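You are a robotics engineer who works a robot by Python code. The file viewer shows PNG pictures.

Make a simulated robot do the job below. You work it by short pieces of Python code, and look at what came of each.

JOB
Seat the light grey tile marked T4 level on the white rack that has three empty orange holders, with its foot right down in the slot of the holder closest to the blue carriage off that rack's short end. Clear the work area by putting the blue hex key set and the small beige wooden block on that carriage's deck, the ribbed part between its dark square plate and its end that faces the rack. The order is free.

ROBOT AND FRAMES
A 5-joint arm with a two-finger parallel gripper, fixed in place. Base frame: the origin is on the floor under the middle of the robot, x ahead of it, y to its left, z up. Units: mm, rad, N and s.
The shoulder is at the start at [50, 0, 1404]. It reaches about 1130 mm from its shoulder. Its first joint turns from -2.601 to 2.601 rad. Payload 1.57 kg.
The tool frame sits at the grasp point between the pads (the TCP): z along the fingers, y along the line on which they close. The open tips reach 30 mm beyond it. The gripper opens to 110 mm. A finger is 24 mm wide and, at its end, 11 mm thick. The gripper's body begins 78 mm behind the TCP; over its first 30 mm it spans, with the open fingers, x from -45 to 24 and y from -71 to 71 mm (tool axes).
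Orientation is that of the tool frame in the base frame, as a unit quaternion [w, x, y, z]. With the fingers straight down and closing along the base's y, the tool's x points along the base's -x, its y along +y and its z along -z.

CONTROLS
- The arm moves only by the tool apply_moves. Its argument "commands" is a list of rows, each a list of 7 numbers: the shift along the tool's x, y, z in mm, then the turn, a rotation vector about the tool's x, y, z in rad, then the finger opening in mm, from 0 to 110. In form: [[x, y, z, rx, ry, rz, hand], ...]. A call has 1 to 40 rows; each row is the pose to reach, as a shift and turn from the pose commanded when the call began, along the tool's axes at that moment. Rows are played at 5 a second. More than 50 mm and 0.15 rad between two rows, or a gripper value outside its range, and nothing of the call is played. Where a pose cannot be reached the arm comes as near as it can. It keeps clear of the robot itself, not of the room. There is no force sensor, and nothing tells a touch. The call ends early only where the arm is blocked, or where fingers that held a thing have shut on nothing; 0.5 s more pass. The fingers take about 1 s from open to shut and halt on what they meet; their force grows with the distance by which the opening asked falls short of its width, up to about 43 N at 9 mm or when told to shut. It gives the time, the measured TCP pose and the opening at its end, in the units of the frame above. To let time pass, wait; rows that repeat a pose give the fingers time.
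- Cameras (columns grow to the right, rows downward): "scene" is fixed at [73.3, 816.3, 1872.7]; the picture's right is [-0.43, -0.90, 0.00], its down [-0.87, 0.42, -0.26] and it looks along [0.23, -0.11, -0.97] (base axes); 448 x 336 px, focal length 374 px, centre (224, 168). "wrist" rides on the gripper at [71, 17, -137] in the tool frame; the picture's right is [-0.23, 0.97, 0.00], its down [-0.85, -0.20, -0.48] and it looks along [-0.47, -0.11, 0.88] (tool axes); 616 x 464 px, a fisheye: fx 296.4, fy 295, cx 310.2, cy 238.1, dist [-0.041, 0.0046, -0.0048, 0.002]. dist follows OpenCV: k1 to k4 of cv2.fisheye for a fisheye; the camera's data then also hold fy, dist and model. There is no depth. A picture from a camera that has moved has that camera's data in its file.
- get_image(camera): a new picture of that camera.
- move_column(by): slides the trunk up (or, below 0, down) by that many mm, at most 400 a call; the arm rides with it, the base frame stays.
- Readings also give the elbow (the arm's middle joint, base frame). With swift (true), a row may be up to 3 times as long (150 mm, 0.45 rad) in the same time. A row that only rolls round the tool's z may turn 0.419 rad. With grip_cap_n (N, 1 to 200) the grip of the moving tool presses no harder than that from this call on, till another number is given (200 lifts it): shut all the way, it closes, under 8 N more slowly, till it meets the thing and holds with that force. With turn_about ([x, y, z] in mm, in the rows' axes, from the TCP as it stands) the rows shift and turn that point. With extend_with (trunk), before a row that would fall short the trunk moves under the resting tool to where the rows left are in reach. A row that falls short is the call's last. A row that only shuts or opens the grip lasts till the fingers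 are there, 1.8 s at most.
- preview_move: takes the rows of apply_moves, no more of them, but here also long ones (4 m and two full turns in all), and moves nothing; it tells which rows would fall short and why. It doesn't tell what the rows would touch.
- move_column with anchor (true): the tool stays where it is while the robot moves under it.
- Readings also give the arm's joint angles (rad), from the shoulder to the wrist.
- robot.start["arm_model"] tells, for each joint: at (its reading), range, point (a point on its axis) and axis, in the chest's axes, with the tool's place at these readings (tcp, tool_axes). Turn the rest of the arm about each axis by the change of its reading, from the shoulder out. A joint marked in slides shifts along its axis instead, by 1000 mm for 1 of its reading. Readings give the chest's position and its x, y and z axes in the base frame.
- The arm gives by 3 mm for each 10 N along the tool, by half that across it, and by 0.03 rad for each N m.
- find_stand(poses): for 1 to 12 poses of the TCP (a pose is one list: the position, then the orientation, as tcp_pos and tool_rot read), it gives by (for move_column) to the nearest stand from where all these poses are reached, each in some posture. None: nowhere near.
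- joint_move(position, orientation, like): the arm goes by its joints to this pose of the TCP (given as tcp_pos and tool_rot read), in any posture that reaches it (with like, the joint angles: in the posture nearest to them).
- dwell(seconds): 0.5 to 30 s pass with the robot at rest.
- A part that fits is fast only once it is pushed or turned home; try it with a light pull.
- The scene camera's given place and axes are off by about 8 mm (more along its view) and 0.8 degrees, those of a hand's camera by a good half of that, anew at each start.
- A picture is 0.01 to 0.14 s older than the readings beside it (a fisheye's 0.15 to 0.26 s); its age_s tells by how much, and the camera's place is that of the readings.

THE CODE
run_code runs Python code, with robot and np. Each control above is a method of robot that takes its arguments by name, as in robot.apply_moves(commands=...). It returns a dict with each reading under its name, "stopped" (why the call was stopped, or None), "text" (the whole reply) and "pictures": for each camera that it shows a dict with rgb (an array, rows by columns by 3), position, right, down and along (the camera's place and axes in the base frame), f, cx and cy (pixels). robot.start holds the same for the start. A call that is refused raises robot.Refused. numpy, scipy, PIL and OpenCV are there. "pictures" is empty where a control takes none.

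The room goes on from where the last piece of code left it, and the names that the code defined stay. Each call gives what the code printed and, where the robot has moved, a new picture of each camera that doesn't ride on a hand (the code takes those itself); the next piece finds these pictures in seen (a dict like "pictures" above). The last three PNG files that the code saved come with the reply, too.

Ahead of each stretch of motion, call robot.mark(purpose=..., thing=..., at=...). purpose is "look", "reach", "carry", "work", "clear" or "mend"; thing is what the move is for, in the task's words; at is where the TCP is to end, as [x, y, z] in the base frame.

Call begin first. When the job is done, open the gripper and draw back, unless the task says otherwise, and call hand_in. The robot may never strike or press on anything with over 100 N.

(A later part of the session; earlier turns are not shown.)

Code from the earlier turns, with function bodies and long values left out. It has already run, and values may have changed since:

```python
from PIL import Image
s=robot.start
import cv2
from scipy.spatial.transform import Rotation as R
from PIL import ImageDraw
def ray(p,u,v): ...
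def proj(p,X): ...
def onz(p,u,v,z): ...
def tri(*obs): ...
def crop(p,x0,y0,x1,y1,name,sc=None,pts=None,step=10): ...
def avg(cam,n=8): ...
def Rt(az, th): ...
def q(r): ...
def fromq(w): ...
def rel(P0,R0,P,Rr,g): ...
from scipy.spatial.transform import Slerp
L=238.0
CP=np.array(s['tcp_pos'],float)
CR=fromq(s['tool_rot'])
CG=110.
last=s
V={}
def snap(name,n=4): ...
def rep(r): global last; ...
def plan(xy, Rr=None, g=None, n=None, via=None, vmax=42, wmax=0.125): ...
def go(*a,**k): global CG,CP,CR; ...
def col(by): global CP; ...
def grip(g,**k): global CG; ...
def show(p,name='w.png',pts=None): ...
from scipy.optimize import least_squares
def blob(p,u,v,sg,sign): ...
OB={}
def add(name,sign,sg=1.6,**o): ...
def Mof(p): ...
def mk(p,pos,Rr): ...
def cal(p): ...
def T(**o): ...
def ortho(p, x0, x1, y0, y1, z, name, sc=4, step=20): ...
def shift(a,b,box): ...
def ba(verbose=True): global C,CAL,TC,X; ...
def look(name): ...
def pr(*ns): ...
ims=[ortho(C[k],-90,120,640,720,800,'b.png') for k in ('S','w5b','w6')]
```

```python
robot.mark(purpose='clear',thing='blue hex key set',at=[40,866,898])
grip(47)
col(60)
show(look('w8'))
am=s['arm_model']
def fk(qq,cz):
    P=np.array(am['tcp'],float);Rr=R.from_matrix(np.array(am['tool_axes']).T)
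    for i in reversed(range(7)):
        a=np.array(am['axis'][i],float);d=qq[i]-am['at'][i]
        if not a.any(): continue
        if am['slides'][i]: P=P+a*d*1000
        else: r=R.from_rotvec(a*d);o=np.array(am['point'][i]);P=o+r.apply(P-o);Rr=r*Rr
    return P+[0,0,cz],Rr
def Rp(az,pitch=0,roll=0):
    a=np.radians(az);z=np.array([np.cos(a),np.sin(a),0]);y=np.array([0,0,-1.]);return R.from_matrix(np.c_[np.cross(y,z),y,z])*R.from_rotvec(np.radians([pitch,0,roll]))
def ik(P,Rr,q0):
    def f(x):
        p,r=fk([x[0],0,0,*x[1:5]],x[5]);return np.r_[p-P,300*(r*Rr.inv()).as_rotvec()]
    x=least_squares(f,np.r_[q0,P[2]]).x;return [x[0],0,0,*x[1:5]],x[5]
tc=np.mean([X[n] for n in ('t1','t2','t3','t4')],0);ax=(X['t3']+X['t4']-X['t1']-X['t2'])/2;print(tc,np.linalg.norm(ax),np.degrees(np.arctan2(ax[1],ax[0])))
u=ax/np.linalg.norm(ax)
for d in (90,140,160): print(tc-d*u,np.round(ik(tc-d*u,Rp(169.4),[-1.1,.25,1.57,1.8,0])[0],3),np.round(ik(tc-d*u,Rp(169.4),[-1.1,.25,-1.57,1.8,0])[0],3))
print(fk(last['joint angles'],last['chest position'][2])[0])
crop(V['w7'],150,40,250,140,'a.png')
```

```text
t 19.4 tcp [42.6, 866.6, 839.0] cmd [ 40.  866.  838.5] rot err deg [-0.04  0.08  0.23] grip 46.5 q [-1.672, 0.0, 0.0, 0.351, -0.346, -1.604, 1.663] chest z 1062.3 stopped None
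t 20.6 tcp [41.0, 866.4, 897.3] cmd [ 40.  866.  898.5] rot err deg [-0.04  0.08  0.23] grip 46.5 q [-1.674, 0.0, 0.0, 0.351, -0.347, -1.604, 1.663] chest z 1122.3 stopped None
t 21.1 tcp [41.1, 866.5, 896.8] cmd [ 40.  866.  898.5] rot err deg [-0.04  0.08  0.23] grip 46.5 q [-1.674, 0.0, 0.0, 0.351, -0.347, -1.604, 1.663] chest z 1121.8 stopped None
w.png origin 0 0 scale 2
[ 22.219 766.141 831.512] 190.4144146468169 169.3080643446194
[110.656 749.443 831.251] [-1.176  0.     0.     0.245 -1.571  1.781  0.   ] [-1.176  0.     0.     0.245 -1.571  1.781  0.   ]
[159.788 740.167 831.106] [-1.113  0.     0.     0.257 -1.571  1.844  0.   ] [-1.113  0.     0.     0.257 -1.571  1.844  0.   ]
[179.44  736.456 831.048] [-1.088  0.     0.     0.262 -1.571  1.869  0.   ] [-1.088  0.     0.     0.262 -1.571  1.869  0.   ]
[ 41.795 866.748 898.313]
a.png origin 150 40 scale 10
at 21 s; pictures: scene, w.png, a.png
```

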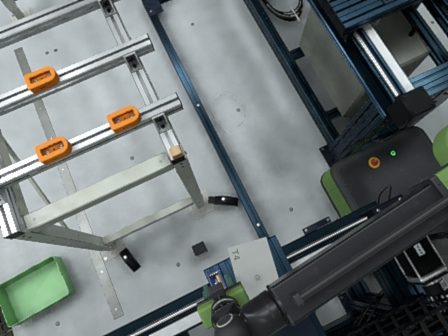

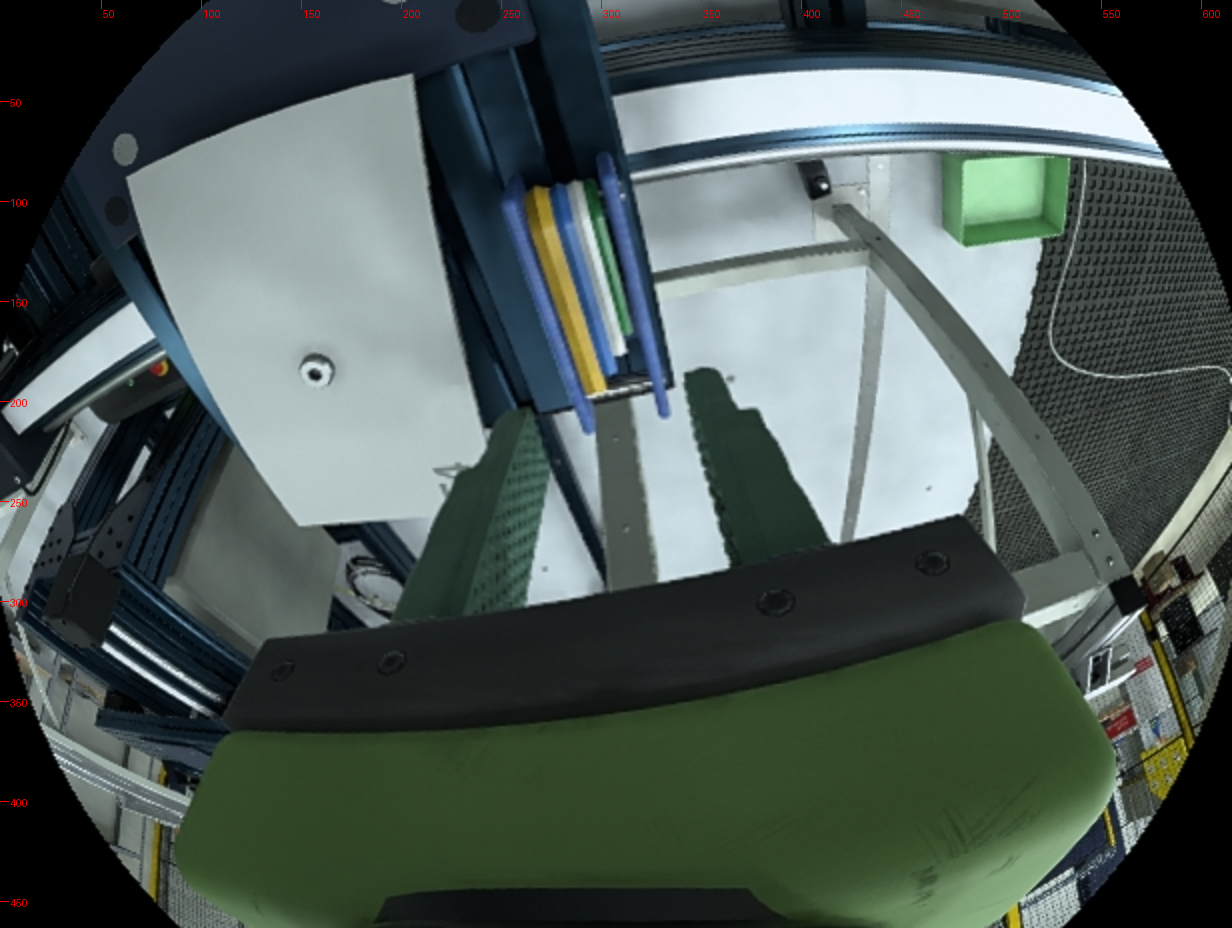

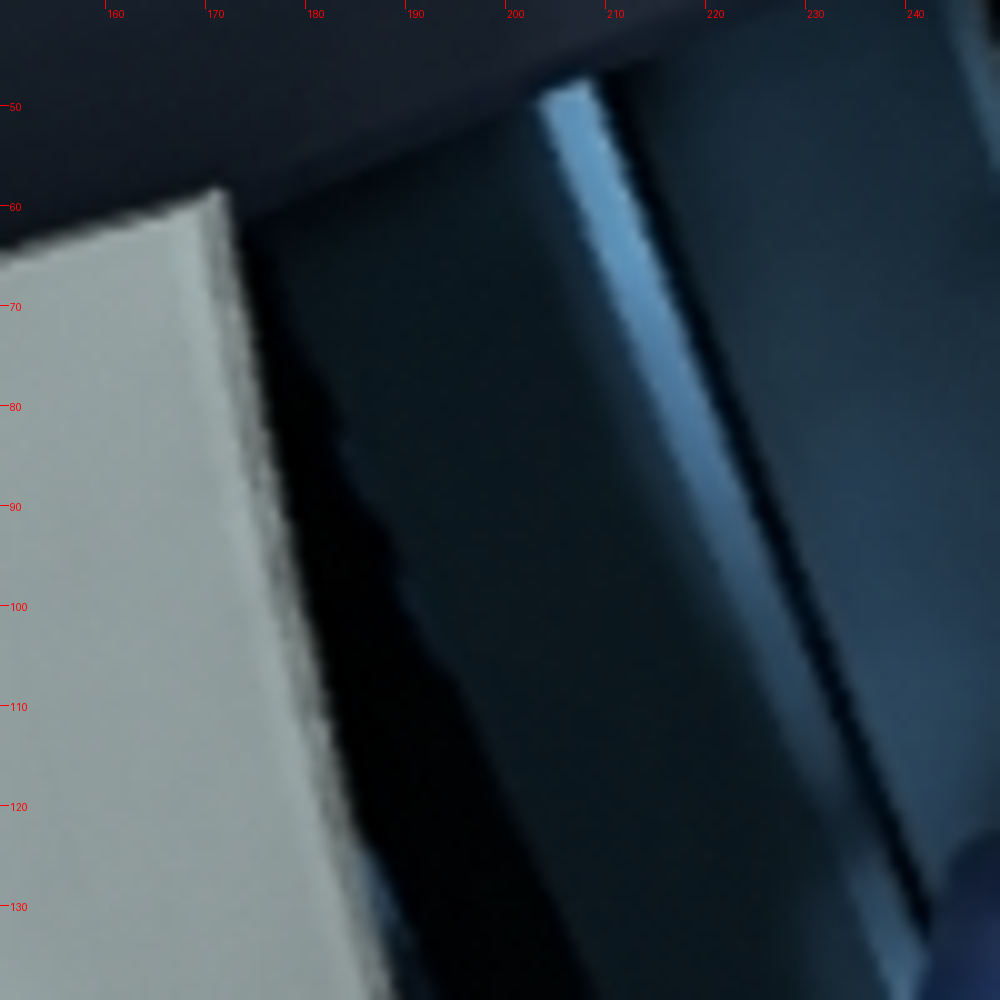

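```python
def jplan(q1,g,dip=0.0,Pend=None,Rend=None,lead=None):
    q0=np.array(last['joint angles']);q1=np.array(q1);cz=(CP-L*CR.apply([0,0,1]))[2]
    p0,r0=fk(q0,cz);dp=CP-p0;dr=(CR*r0.inv()).as_rotvec()
    ts=np.linspace(0,1,401);PP=[];RR=[]
    for t in ts:
        qq=q0+(q1-q0)*(t if lead is None else t**np.array(lead));qq[3]-=dip*np.sin(np.pi*t);p,r=fk(qq,cz);PP.append(p+dp*(1-t));RR.append(R.from_rotvec(dr*(1-t))*r)
    PP=np.array(PP);RR=R.concatenate(RR)
    c=np.r_[0,np.cumsum(np.maximum(np.linalg.norm(np.diff(PP,axis=0),axis=1)/47,(RR[:-1].inv()*RR[1:]).magnitude()/.143))]
    N=int(np.ceil(c[-1]))+2;w=np.ones(N);w[[0,-1]]=.33;w[[1,-2]]=.72;sN=np.cumsum(w)/w.sum()*c[-1];tt=np.clip(np.interp(sN,c,ts),0,1)
    Ps=np.stack([np.interp(tt,ts,PP[:,i]) for i in range(3)],1);Rs=Slerp(ts,RR)(tt)
    return [rel(CP,CR,Ps[i],Rs[i],CG+(g-CG)*tt[i]) for i in range(N)],Ps,Rs
qg,_=ik(tc-142*u,Rp(169.3),[-1.1,.25,-1.57,1.8,0])
rows,Ps,Rs=jplan(qg,20,dip=0.2)
print(len(rows));print(np.round(Ps));print(robot.preview_move(commands=rows)['text'])
```

```text
30
[[  50.  868.  900.]
 [  70.  871.  904.]
 [  96.  874.  913.]
 [ 119.  877.  925.]
 [ 139.  878.  941.]
 [ 157.  878.  959.]
 [ 171.  878.  978.]
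 [ 182.  876.  999.]
 [ 190.  874. 1020.]
 [ 194.  871. 1041.]
 [ 196.  868. 1063.]
 [ 195.  864. 1083.]
 [ 192.  860. 1102.]
 [ 187.  855. 1120.]
 [ 181.  851. 1136.]
 [ 173.  846. 1150.]
 [ 164.  841. 1162.]
 [ 154.  836. 1171.]
 [ 145.  831. 1178.]
 [ 136.  825. 1182.]
 [ 128.  820. 1184.]
 [ 122.  813. 1183.]
 [ 117.  806. 1180.]
 [ 115.  798. 1174.]
 [ 116.  790. 1166.]
 [ 121.  780. 1157.]
 [ 130.  769. 1146.]
 [ 143.  756. 1135.]
 [ 155.  745. 1126.]
 [ 162.  740. 1122.]]
would fall short: row 24, 25, 26, 27, 28, 29, 30 (row 24: the arm can't take that pose from this posture; short by 8.0 mm and 5.603 rad; another posture of the arm reaches the last pose; with extend_with the robot looks for a place from which the rows are in reach)
at 21 s; pictures: scene
```

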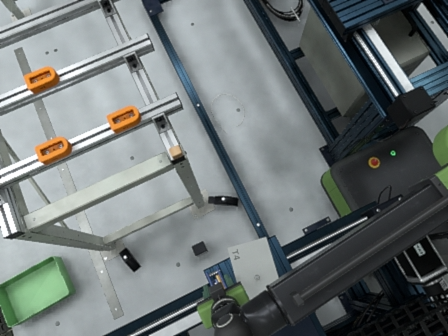

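```python
print(np.round(np.array(rows)[20:27,3:6],2))
def unwrap(rows):
    rows=[list(r) for r in rows];pv=np.zeros(3)
    for r in rows:
        v=np.array(r[3:6]);n=np.linalg.norm(v)
        if n>1e-6:
            w=v*(n-2*np.pi)/n
            if np.linalg.norm(w-pv)<np.linalg.norm(v-pv): v=w
        r[3:6]=list(v);pv=v
    return rows
print(robot.preview_move(commands=unwrap(rows))['text'])
rows,Ps,Rs=jplan(qg,20,dip=0.22,lead=[1,1,1,1,1,1,1]);rows=unwrap(rows)
print(len(rows),robot.preview_move(commands=rows)['text'],np.linalg.norm(np.diff(np.array(rows)[:,3:6],axis=0),axis=1).max())
```

```text
[[-1.56 -1.74 -1.43]
 [-1.62 -1.84 -1.51]
 [-1.67 -1.95 -1.59]
 [ 1.72  2.03  1.64]
 [ 1.63  1.95  1.56]
 [ 1.56  1.86  1.48]
 [ 1.49  1.78  1.39]]
every row is in reach
30 every row is in reach 0.1456448662851515
at 21 s; pictures: scene
```

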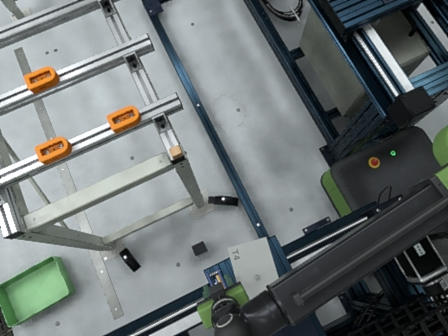

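```python
robot.mark(purpose='reach',thing='light grey tile T4',at=[162,740,830])
r=robot.apply_moves(commands=rows);CP,CR,CG=Ps[-1],Rs[-1],20;rep(r)
if r['stopped'] is None and np.linalg.norm(np.array(r['tcp_pos'])-CP)<6:
    col(-150)
show(look('w9'));show(avg('scene',2),'a.png')
```

```text
t 27.6 tcp [163.0, 740.4, 1120.9] cmd [ 161.8  739.8 1122.2] rot err deg [-0.19 -0.16 -0.26] grip 19.3 q [-1.107, 0.0, 0.0, 0.257, -1.573, 1.845, 0.002] chest z 1122.6 stopped None
t 29.8 tcp [164.8, 739.8, 971.0] cmd [161.8 739.8 972.2] rot err deg [-0.19 -0.16 -0.26] grip 19.3 q [-1.105, 0.0, 0.0, 0.257, -1.573, 1.845, 0.002] chest z 971.5 stopped None
t 30.3 tcp [164.6, 740.1, 971.0] cmd [161.8 739.8 972.2] rot err deg [-0.19 -0.16 -0.26] grip 19.3 q [-1.107, 0.0, 0.0, 0.257, -1.573, 1.845, 0.002] chest z 971.7 stopped None
w.png origin 0 0 scale 2
a.png origin 0 0 scale 3
at 30 s; pictures: scene, w.png, a.png
```

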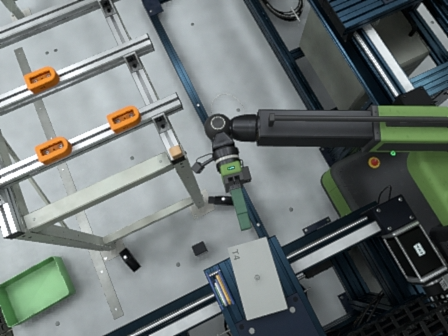

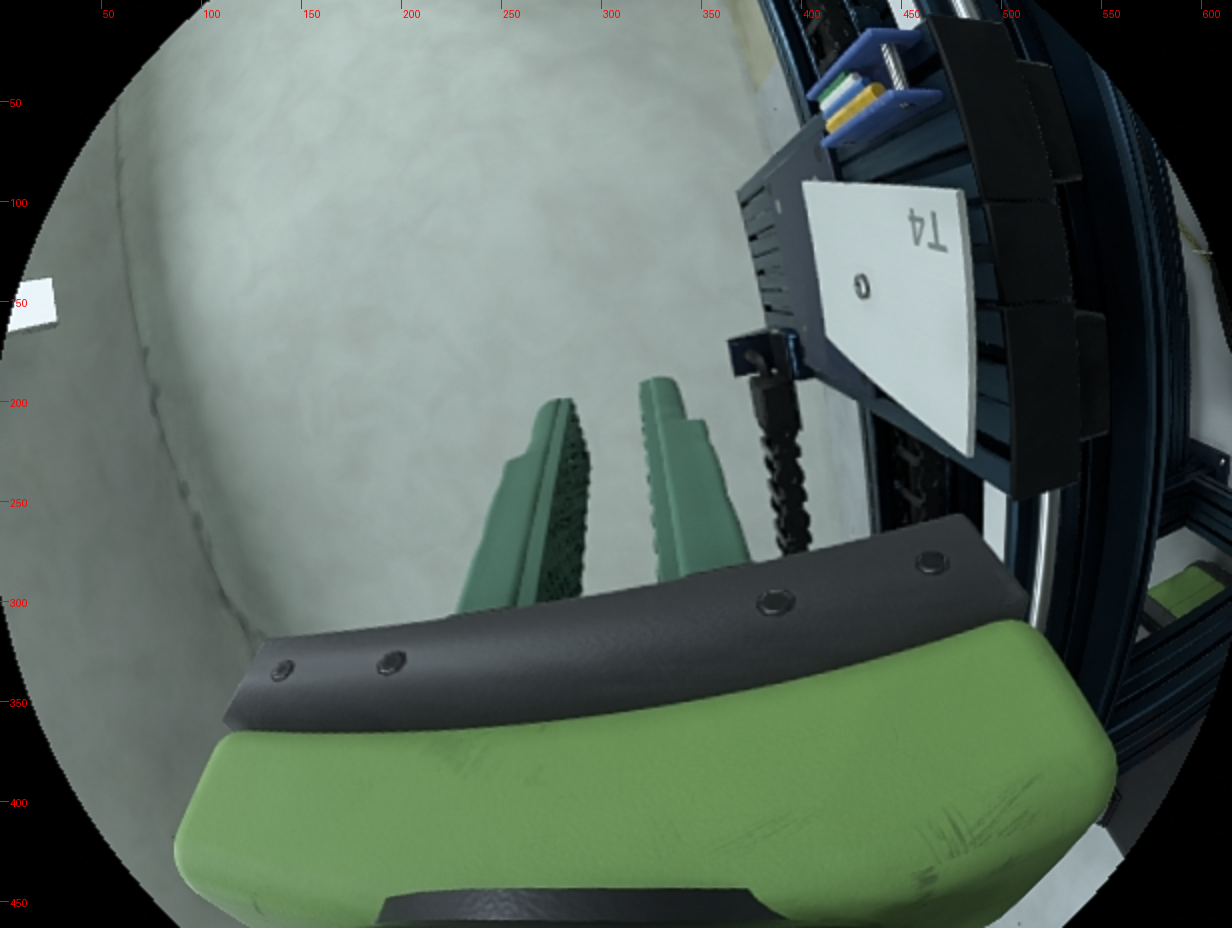

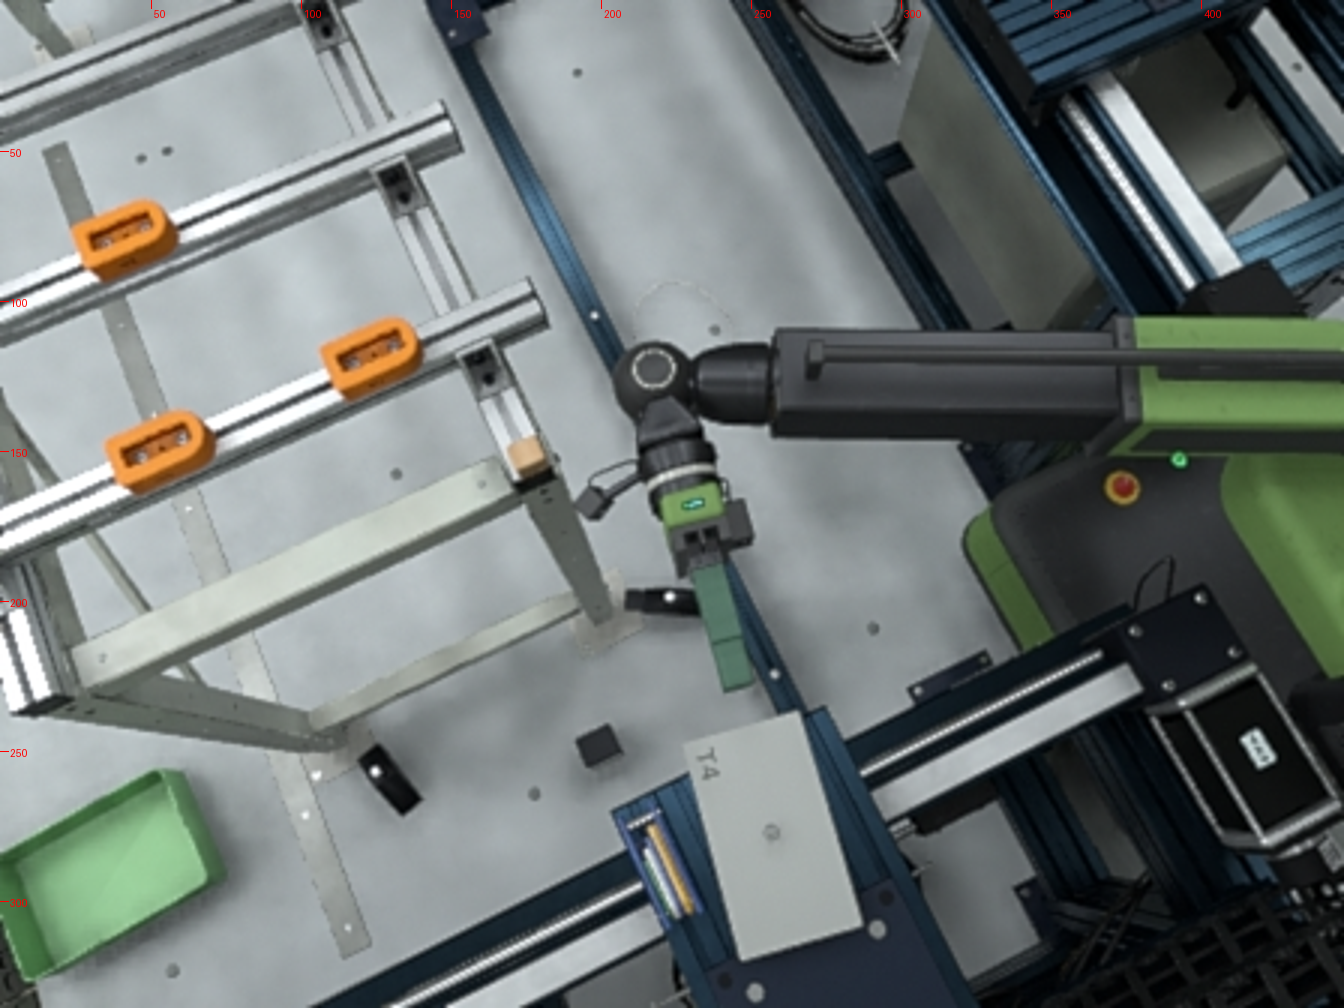

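```python
S1=avg('scene',2);c1=dict(C['S']);c1['rgb']=S1['rgb']
a=1.107;e=np.array([np.cos(a),np.sin(a),0]);nrm=np.array([np.sin(a),-np.cos(a),0]);o=np.array([50,0,0])
for nm,uv,z in [('green far',(379,106.5),1030),('green near',(381,141),1030),('dark far',(259,110),1015),('dark near',(259,138),1015),('trunk corner',(407,163),860),('trunk',(448,226),860)]:
    P=onz(c1,*uv,z);print(nm,P.round(),((P-o)@e).round(),((P-o)@nrm).round())
for nm,P in [('box',T(S=(407.5,117.5),w0=(118.5,152))[0]),('box2',T(S=(397,95),w0=(131,187))[0]),('motor',X['m1']+[10,-10,0])]:
    print(nm,P,[(aa,((P-o)@[np.sin(aa),-np.cos(aa),0]).round()) for aa in (1.107,1.19)])
crop(V['w9'],380,70,520,260,'a.png',pts=[proj(cal(V['w9']),X[n]) for n in ('t1','t2','t3','t4','ts','d2')])
```

```text
green far [ 255.  330. 1030.] 387.0 36.0
green near [ 178.  373. 1030.] 391.0 -52.0
dark far [ 380.  591. 1015.] 676.0 31.0
dark near [ 315.  624. 1015.] 677.0 -42.0
trunk corner [113. 251. 860.] 253.0 -56.0
trunk [-82. 250. 860.] 164.0 -229.0
box [238.5 138.6 810.8] [(1.107, np.float64(107.0)), (1.19, np.float64(123.0))]
box2 [321.9 108.1 777.7] [(1.107, np.float64(195.0)), (1.19, np.float64(212.0))]
motor [ 44.386 270.414 772.575] [(1.107, np.float64(-126.0)), (1.19, np.float64(-106.0))]
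a.png origin 380 70 scale 5
at 30 s; pictures: a.png
```

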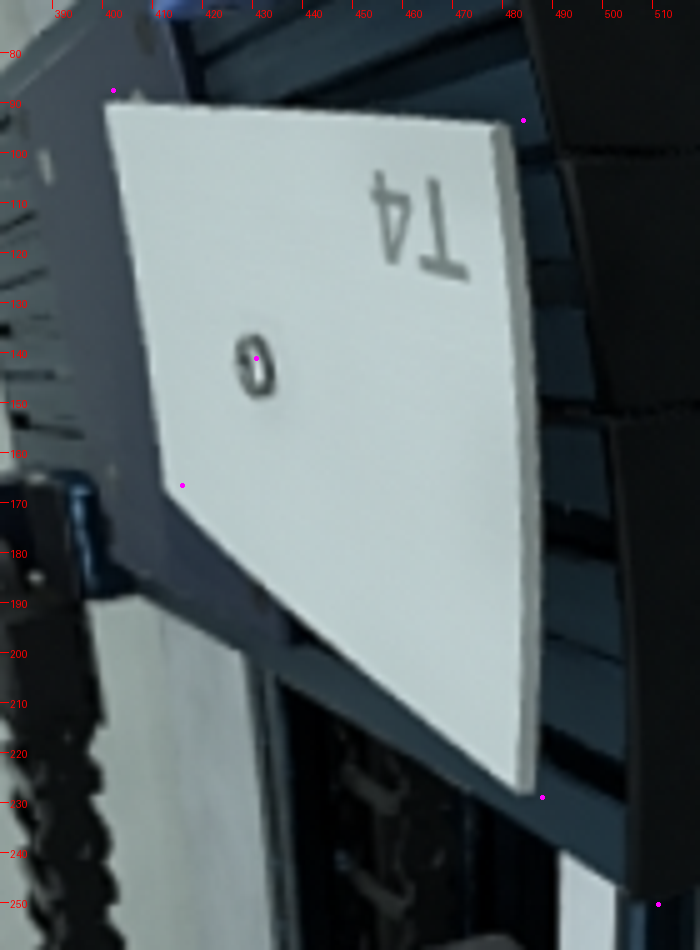

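```python
c2=dict(C['S']);c2['position']=C['S']['position']-[0,0,90.5]
print('trunk corner',tri((C['S'],407,163),(c2,423,150)))
OB['t4'].pop('w6');OB['t4'].pop('w5b');OB['t1'].pop('w0')
add('t1',0,w9=(477.5,94.3));add('t2',0,w9=(482.7,227.5));add('t3',0,w9=(412.3,167.7));add('t4',0,w9=(400.3,90),w7=(169,61));add('d2',0,w9=(505.5,249))
add('ts',0,w7=(131.7,250.5),w8=(158,186.5));add('fC',1,w7=(368,197.3));add('fH',1,w7=(467.7,251),w8=(464,243.7));add('bD',-1,w8=(411.7,92.5));add('t3',0,w7=(12.5,131),w8=(63,88));add('t2',0,w8=(150,262.7));add('p1',0,w8=(62.5,74.5));add('p2',0,w8=(58,105));add('fI',1,w8=(272.3,284.3))
ba(False);pr('t1','t2','t3','t4','ts','p1','p2','d2','hc','fI','fH')
```

```text
trunk corner (array([112. , 306.9, 956.9]), [3.2, 3.2])
mount [-1.584  1.255 -0.494] [-0.479 -0.25   0.016] sd [0.438 0.45  0.621] [0.108 0.099 0.087]
scene [-4.387  6.789 -0.899] [ 0.63  -0.494 -0.122]
w0 [ 0.4  0.5 -0.3] [ 0.01 -0.05  0.  ]
w1 [-3.6 -4.9  0.1] [-0.24  0.44 -0.39]
w2 [ 0.6 -0.  -0.3] [-0.08 -0.06 -0.01]
w3g [-1.1  0.  -0. ] [-0.03  0.04  0.01]
w4 [ 0.1 -0.3  1.4] [-0.1   0.01  0.02]
w5b [0.5 0.  0.3] [ 0.01 -0.05  0.01]
w6 [-0.1  0.1 -0.6] [-0.01  0.03  0.01]
w7 [-1.2  0.2  1. ] [-0.06  0.07  0.02]
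w8 [ 0.1 -0.4  0.4] [ 0.07 -0.09 -0.04]
w9 [ 0.4 -0.2 -0.6] [-0.   -0.14 -0.02]
t1 [125.  802.6 833.6] {'S': 0.1, 'w9': 0.0}
t2 [104.8 695.8 833.4] {'S': 0.6, 'w5b': 0.4, 'w6': 0.3, 'w9': 0.2, 'w8': 0.3}
t3 [-82.5 729.4 832.6] {'S': 0.6, 'w5b': 0.2, 'w6': 0.1, 'w9': 0.6, 'w7': 0.7, 'w8': 0.2}
t4 [-62.8 837.  833.1] {'S': 0.5, 'w9': 0.1, 'w7': 0.1}
ts [ 19.7 767.5 843.7] {'w5b': 0.4, 'w6': 0.1, 'w7': 0.2, 'w8': 0.5}
p1 [-94.1 717.5 813.1] {'S': 0.1, 'w5b': 0.0, 'w6': 0.2, 'w8': 0.2}
p2 [-74.3 697.6 812.9] {'S': 0.0, 'w5b': 0.1, 'w6': 0.1, 'w8': 0.1}
d2 [ 98.7 666.9 803.8] {'S': 0.4, 'w5b': 0.1, 'w9': 0.1}
hc [543.3 905.7 944.6] {'S': 0.4, 'w1': 0.1, 'w2': 0.0, 'w4': 0.1}
fI [1399.4  417.5   -0.1] {'S': 0.2, 'w1': 0.0, 'w2': 0.1, 'w8': 0.2}
fH [1398.1 1655.8    0.1] {'w1': 0.1, 'w2': 0.1, 'w5b': 0.3, 'w6': 0.1, 'w7': 0.1, 'w8': 0.1}
at 30 s; pictures: none, as the robot has not moved
```

```python
robot.mark(purpose='reach',thing='light grey tile T4',at=[162,740,831])
col(-70)
look('w10');S2=avg('scene',3)
crop(S1,350,110,448,270,'a.png',sc=6);crop(S2,350,110,448,270,'b.png',sc=6)
Image.fromarray(np.hstack([np.array(Image.open(n)) for n in ('a.png','b.png')])).save('a.png')
show(S2,'b.png');show(V['w10'])
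```

```text
t 31.6 tcp [164.6, 740.1, 900.7] cmd [161.8 739.8 902.2] rot err deg [-0.19 -0.16 -0.26] grip 19.3 q [-1.107, 0.0, 0.0, 0.257, -1.573, 1.845, 0.002] chest z 902.1 stopped None
t 32.1 tcp [164.6, 740.2, 900.8] cmd [161.8 739.8 902.2] rot err deg [-0.19 -0.16 -0.26] grip 19.3 q [-1.107, 0.0, 0.0, 0.257, -1.573, 1.845, 0.002] chest z 902.4 stopped None
a.png origin 350 110 scale 6
b.png origin 350 110 scale 6
b.png origin 0 0 scale 3
w.png origin 0 0 scale 2
at 32 s; pictures: scene, a.png, b.png, w.png
```

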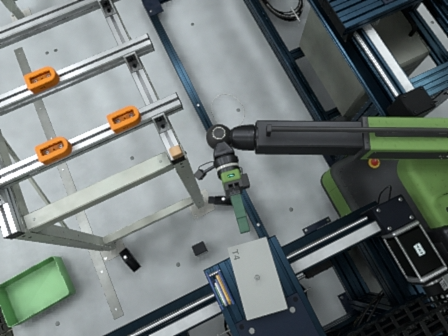

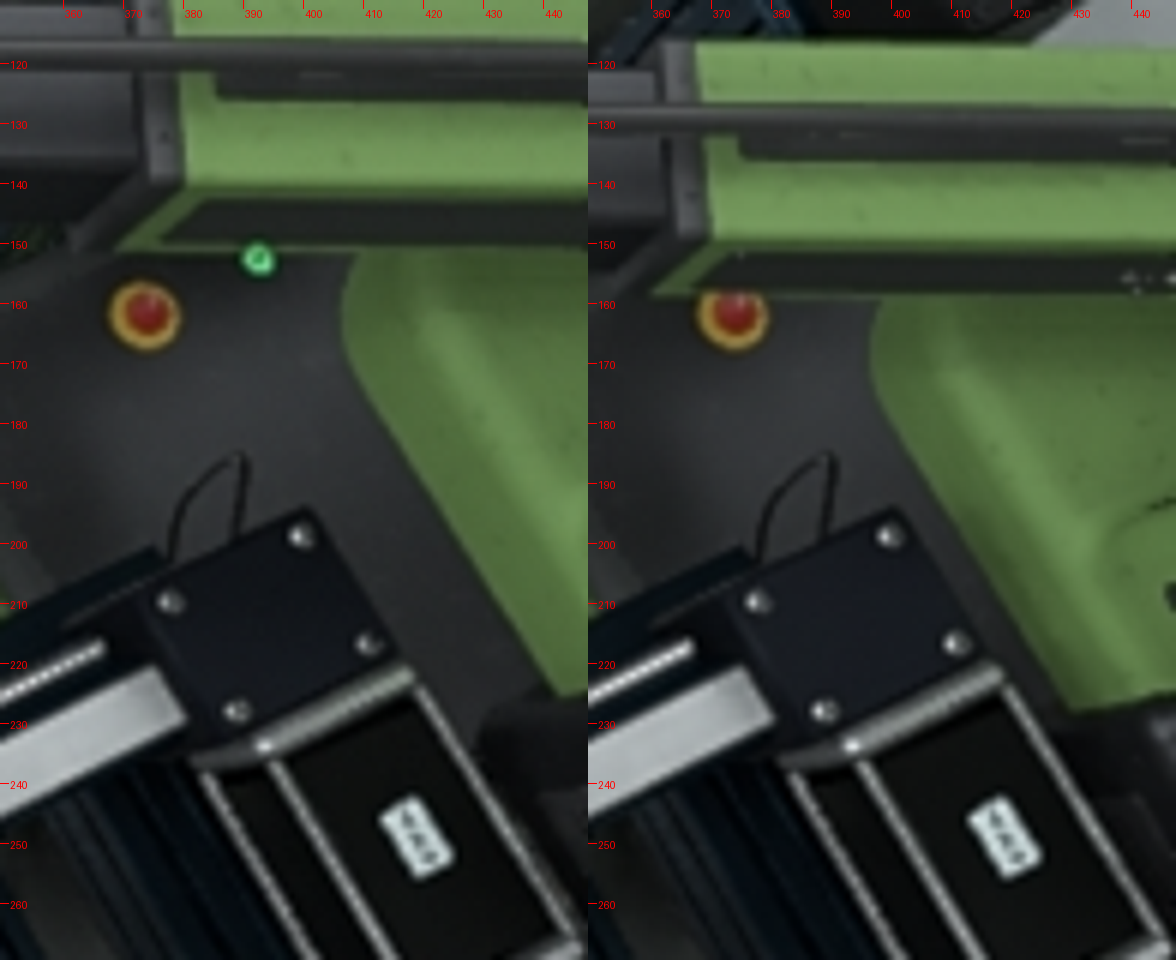

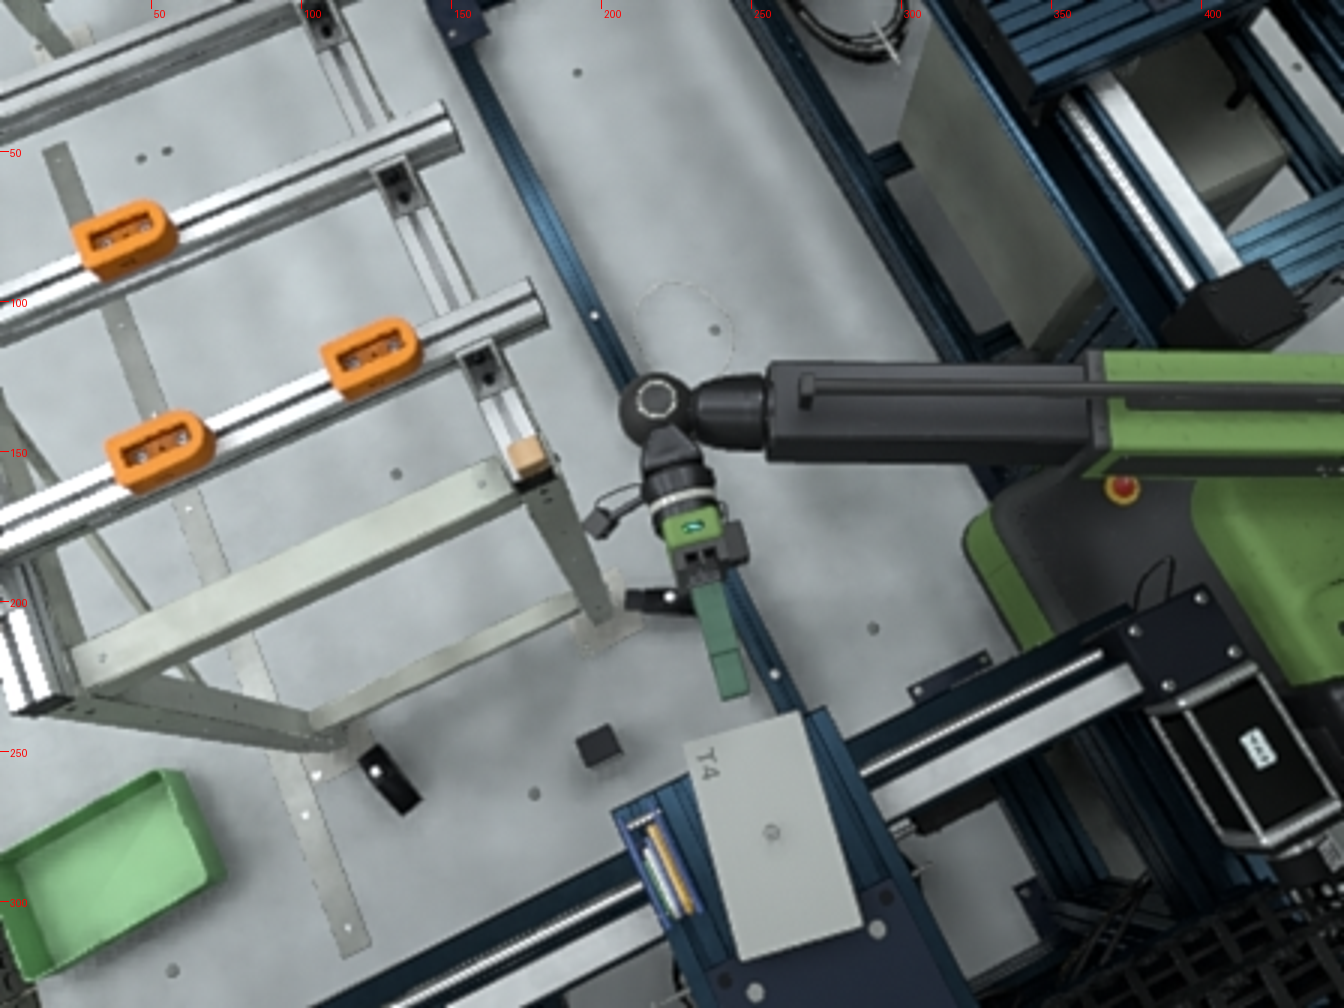

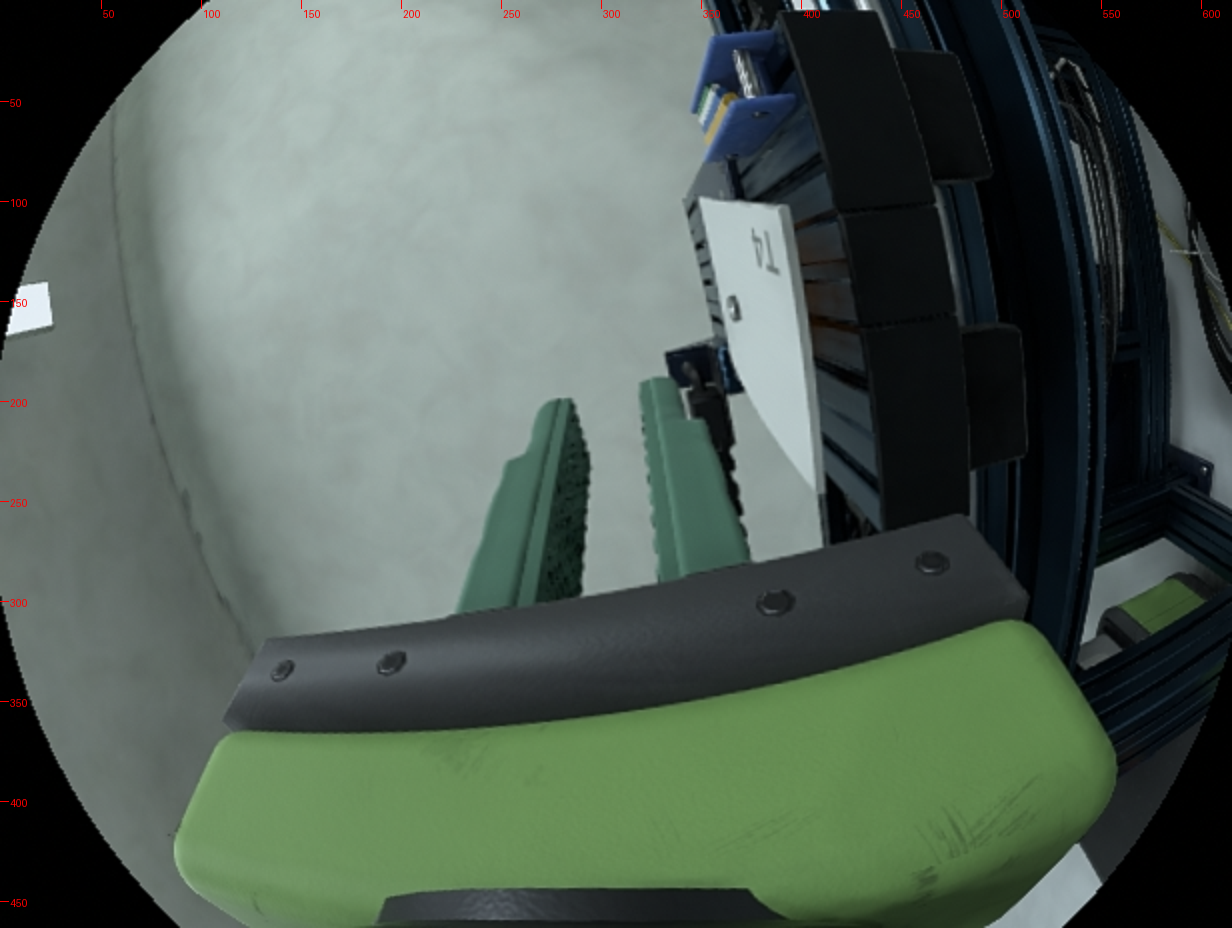

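```python
c2=dict(C['S']);c2['position']=C['S']['position']+[0,0,70]
tk=tri((C['S'],442.5,226),(c2,430,228.5));print('trunk corner',tk);assert tk[0][1]<230
col(-70)
show(look('w11'))
crop(V['w11'],260,90,380,280,'a.png')
```

```text
trunk corner (array([-88.7, 211.8, 770.8]), [0.1, 0.1])
t 33.4 tcp [165.6, 740.0, 830.9] cmd [161.8 739.8 832.2] rot err deg [-0.3  -0.14 -0.37] grip 19.3 q [-1.107, 0.0, 0.0, 0.257, -1.573, 1.845, 0.002] chest z 830.7 stopped None
t 33.9 tcp [165.5, 740.0, 831.3] cmd [161.8 739.8 832.2] rot err deg [-0.19 -0.16 -0.26] grip 19.3 q [-1.107, 0.0, 0.0, 0.257, -1.573, 1.845, 0.002] chest z 831.2 stopped None
w.png origin 0 0 scale 2
a.png origin 260 90 scale 5
at 34 s; pictures: scene, w.png, a.png
```

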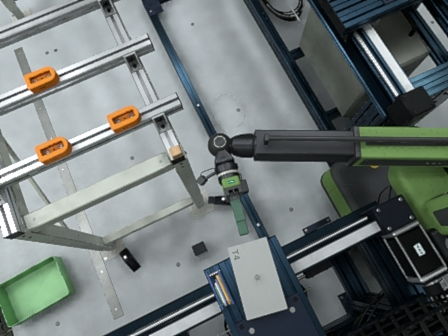

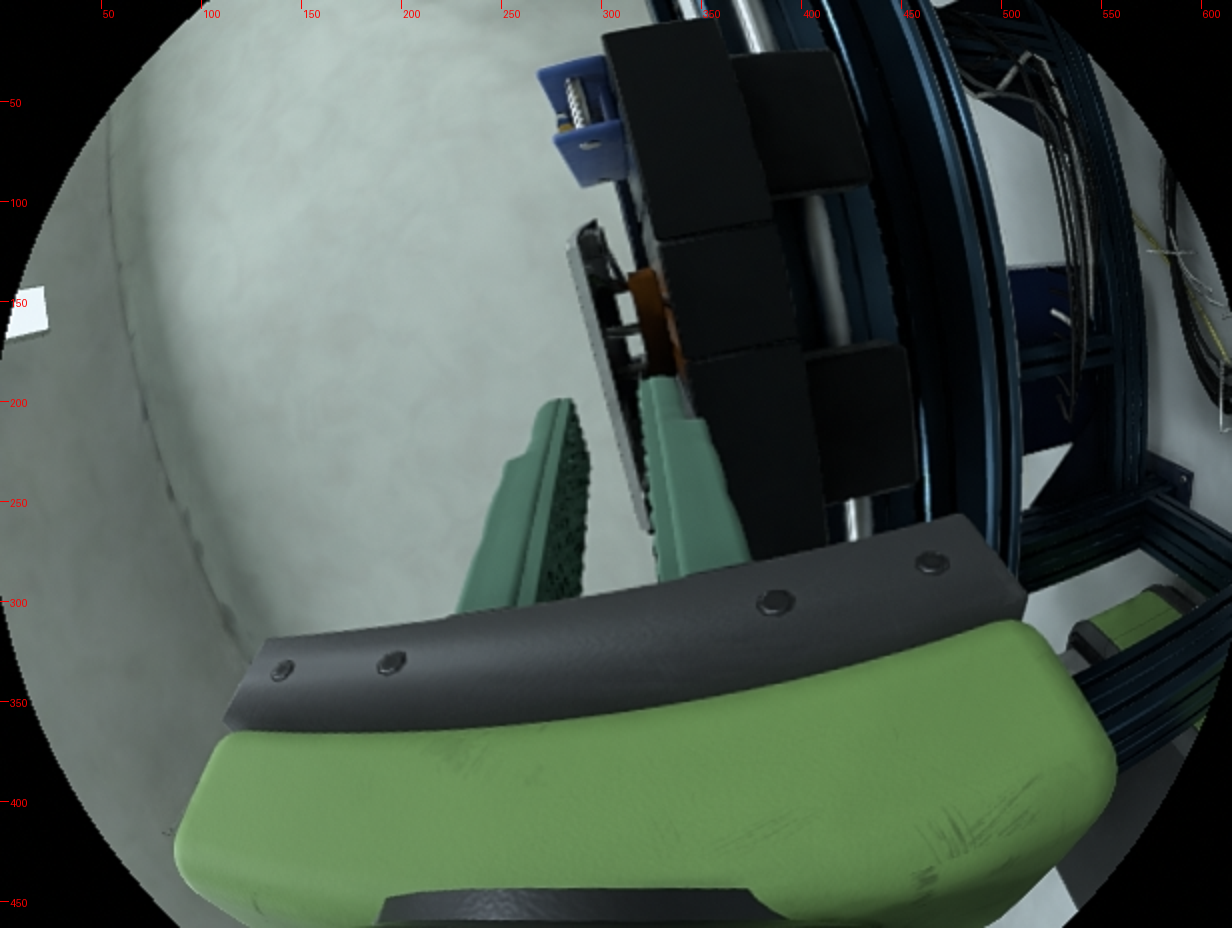

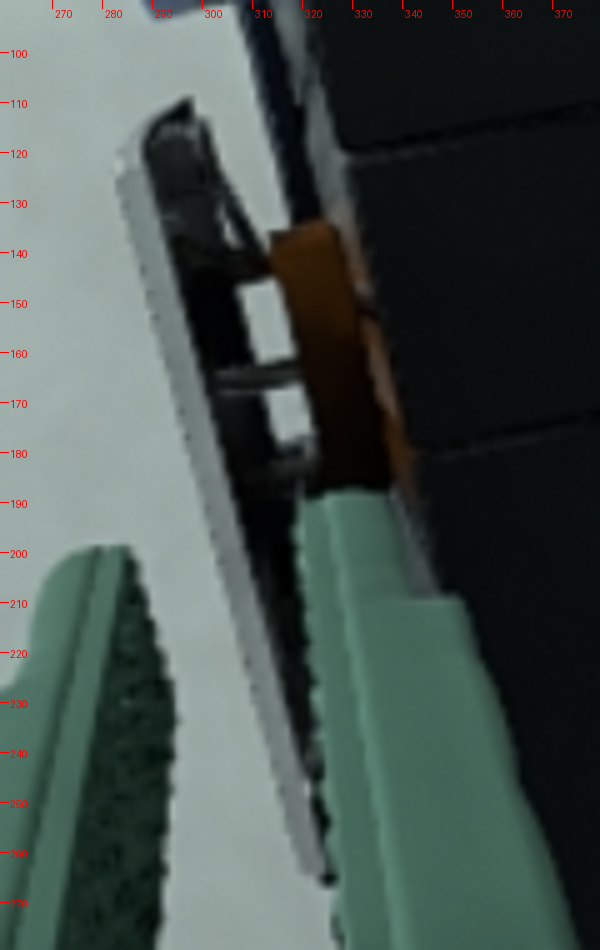

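```python
p=snap('w11',12)
def plane(p,O,ea,eb,a0,a1,b0,b1,name,sc=8,gam=1,step=10):
    # picture right = ea, picture up = eb
    A,B=np.meshgrid(np.arange(a0,a1,1/sc),np.arange(b1,b0,-1/sc))
    uv=proj(p,np.array(O)+A[...,None]*np.array(ea)+B[...,None]*np.array(eb)).astype(np.float32)
    im=cv2.remap(p['rgb'],uv[...,0],uv[...,1],cv2.INTER_CUBIC);im=Image.fromarray((255*(im/255.)**gam).astype(np.uint8));d=ImageDraw.Draw(im)
    for a in range((a0//step+1)*step,a1,step):
        d.text(((a-a0)*sc-8,2),str(a),fill='red')
        for b in range((b0//step+1)*step,b1,step):
            x,y=(a-a0)*sc,(b1-b)*sc;d.line([(x-3,y),(x+3,y)],fill='red');d.line([(x,y-3),(x,y+3)],fill='red');d.text((2,y-5),str(b),fill='red')
    im.save(name);return im
tc=np.mean([X[n] for n in ('t1','t2','t3','t4')],0);ax=(X['t3']+X['t4']-X['t1']-X['t2'])/2;ax[2]=0;u=ax/np.linalg.norm(ax);w=np.array([u[1],-u[0],0]);print(tc,u,w,np.degrees(np.arctan2(u[1],u[0])))
plane(cal(p),[tc[0],tc[1],0],w,[0,0,1],-70,70,785,850,'a.png',sc=9,gam=.45)
plane(cal(p),[tc[0],tc[1],0]-95*u,w,[0,0,1],-70,70,785,850,'b.png',sc=9,gam=.6)
p10=cal(V['w10']);p10['rgb']=(255*(p10['rgb']/255.)**.6).astype(np.uint8);crop(p10,340,80,460,270,'c.png')
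```

```text
[ 21.125 766.166 833.147] [-0.984  0.178  0.   ] [0.178 0.984 0.   ] 169.73508122770377
c.png origin 340 80 scale 5
at 34 s; pictures: a.png, b.png, c.png
```

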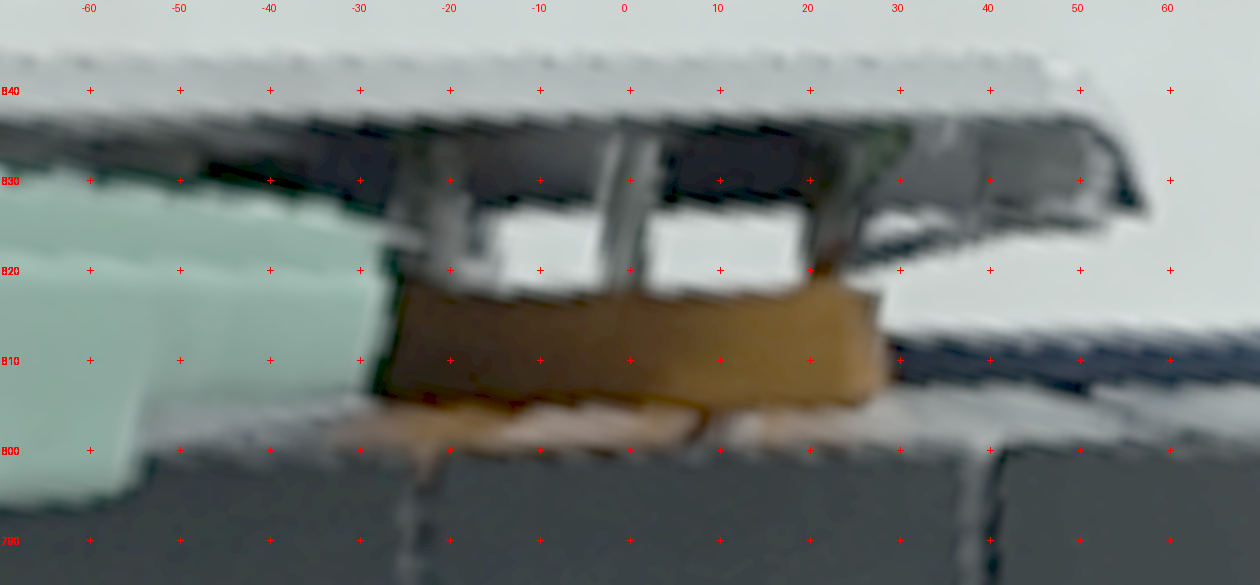

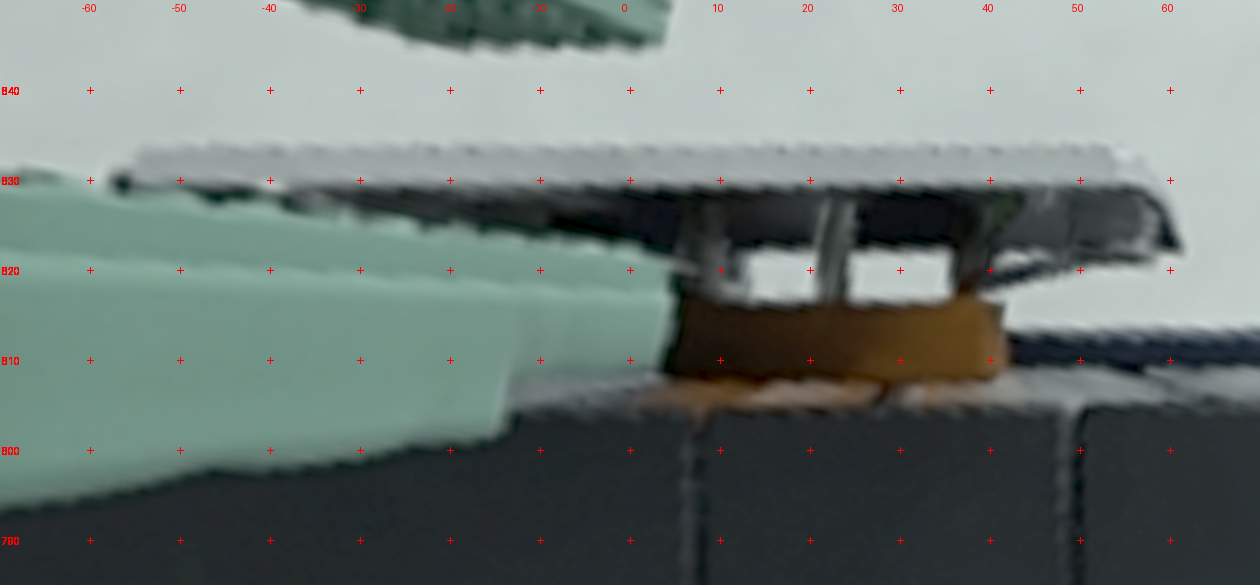

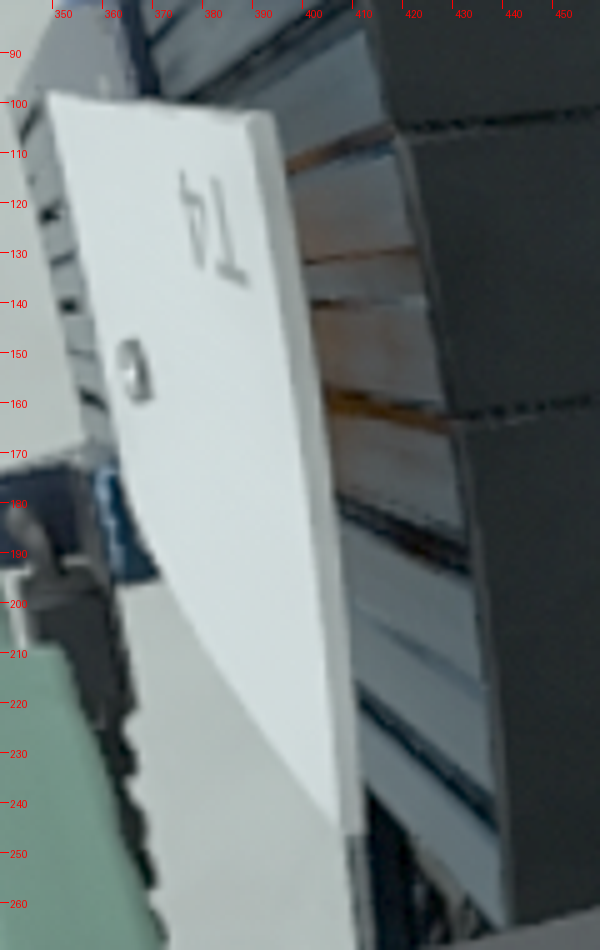

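```python
d=np.array([np.cos(np.radians(178.7)),np.sin(np.radians(178.7)),0]);tgt=tc-71*d
off=np.array(last['tcp_pos'])-CP
print(tgt,np.round(ik(tgt,Rp(178.7),[-1.1,.25,-1.57,1.8,0])[0],3),np.round(ik(np.array([544-70,906-11,972]),Rp(9),[-1.3,.35,-1.57,-1.2,0])[0],3))
robot.mark(purpose='reach',thing='light grey tile T4',at=[92,765,831])
go((tgt-off)[:2],Rp(178.9),15,n=6)
show(look('w12'))
plane(cal(V['w12']),[tc[0],tc[1],0],w,[0,0,1],-70,70,785,850,'a.png',sc=9,gam=.45)
```

```text
[ 92.107 764.555 833.147] [-1.218  0.     0.     0.289 -1.571  1.901  0.   ] [-1.354  0.     0.     0.358 -1.571 -1.197 -0.   ]
t 35.6 tcp [91.3, 763.1, 832.0] cmd [ 88.4 764.4 832.2] rot err deg [-0.06 -0.17  0.01] grip 16.5 q [-1.218, 0.0, 0.0, 0.29, -1.571, 1.904, 0.002] chest z 831.1 stopped None
t 36.1 tcp [91.0, 763.3, 832.0] cmd [ 88.4 764.4 832.2] rot err deg [-0.06 -0.17  0.01] grip 16.5 q [-1.218, 0.0, 0.0, 0.29, -1.573, 1.904, 0.002] chest z 831.1 stopped None
w.png origin 0 0 scale 2
at 36 s; pictures: scene, w.png, a.png
```

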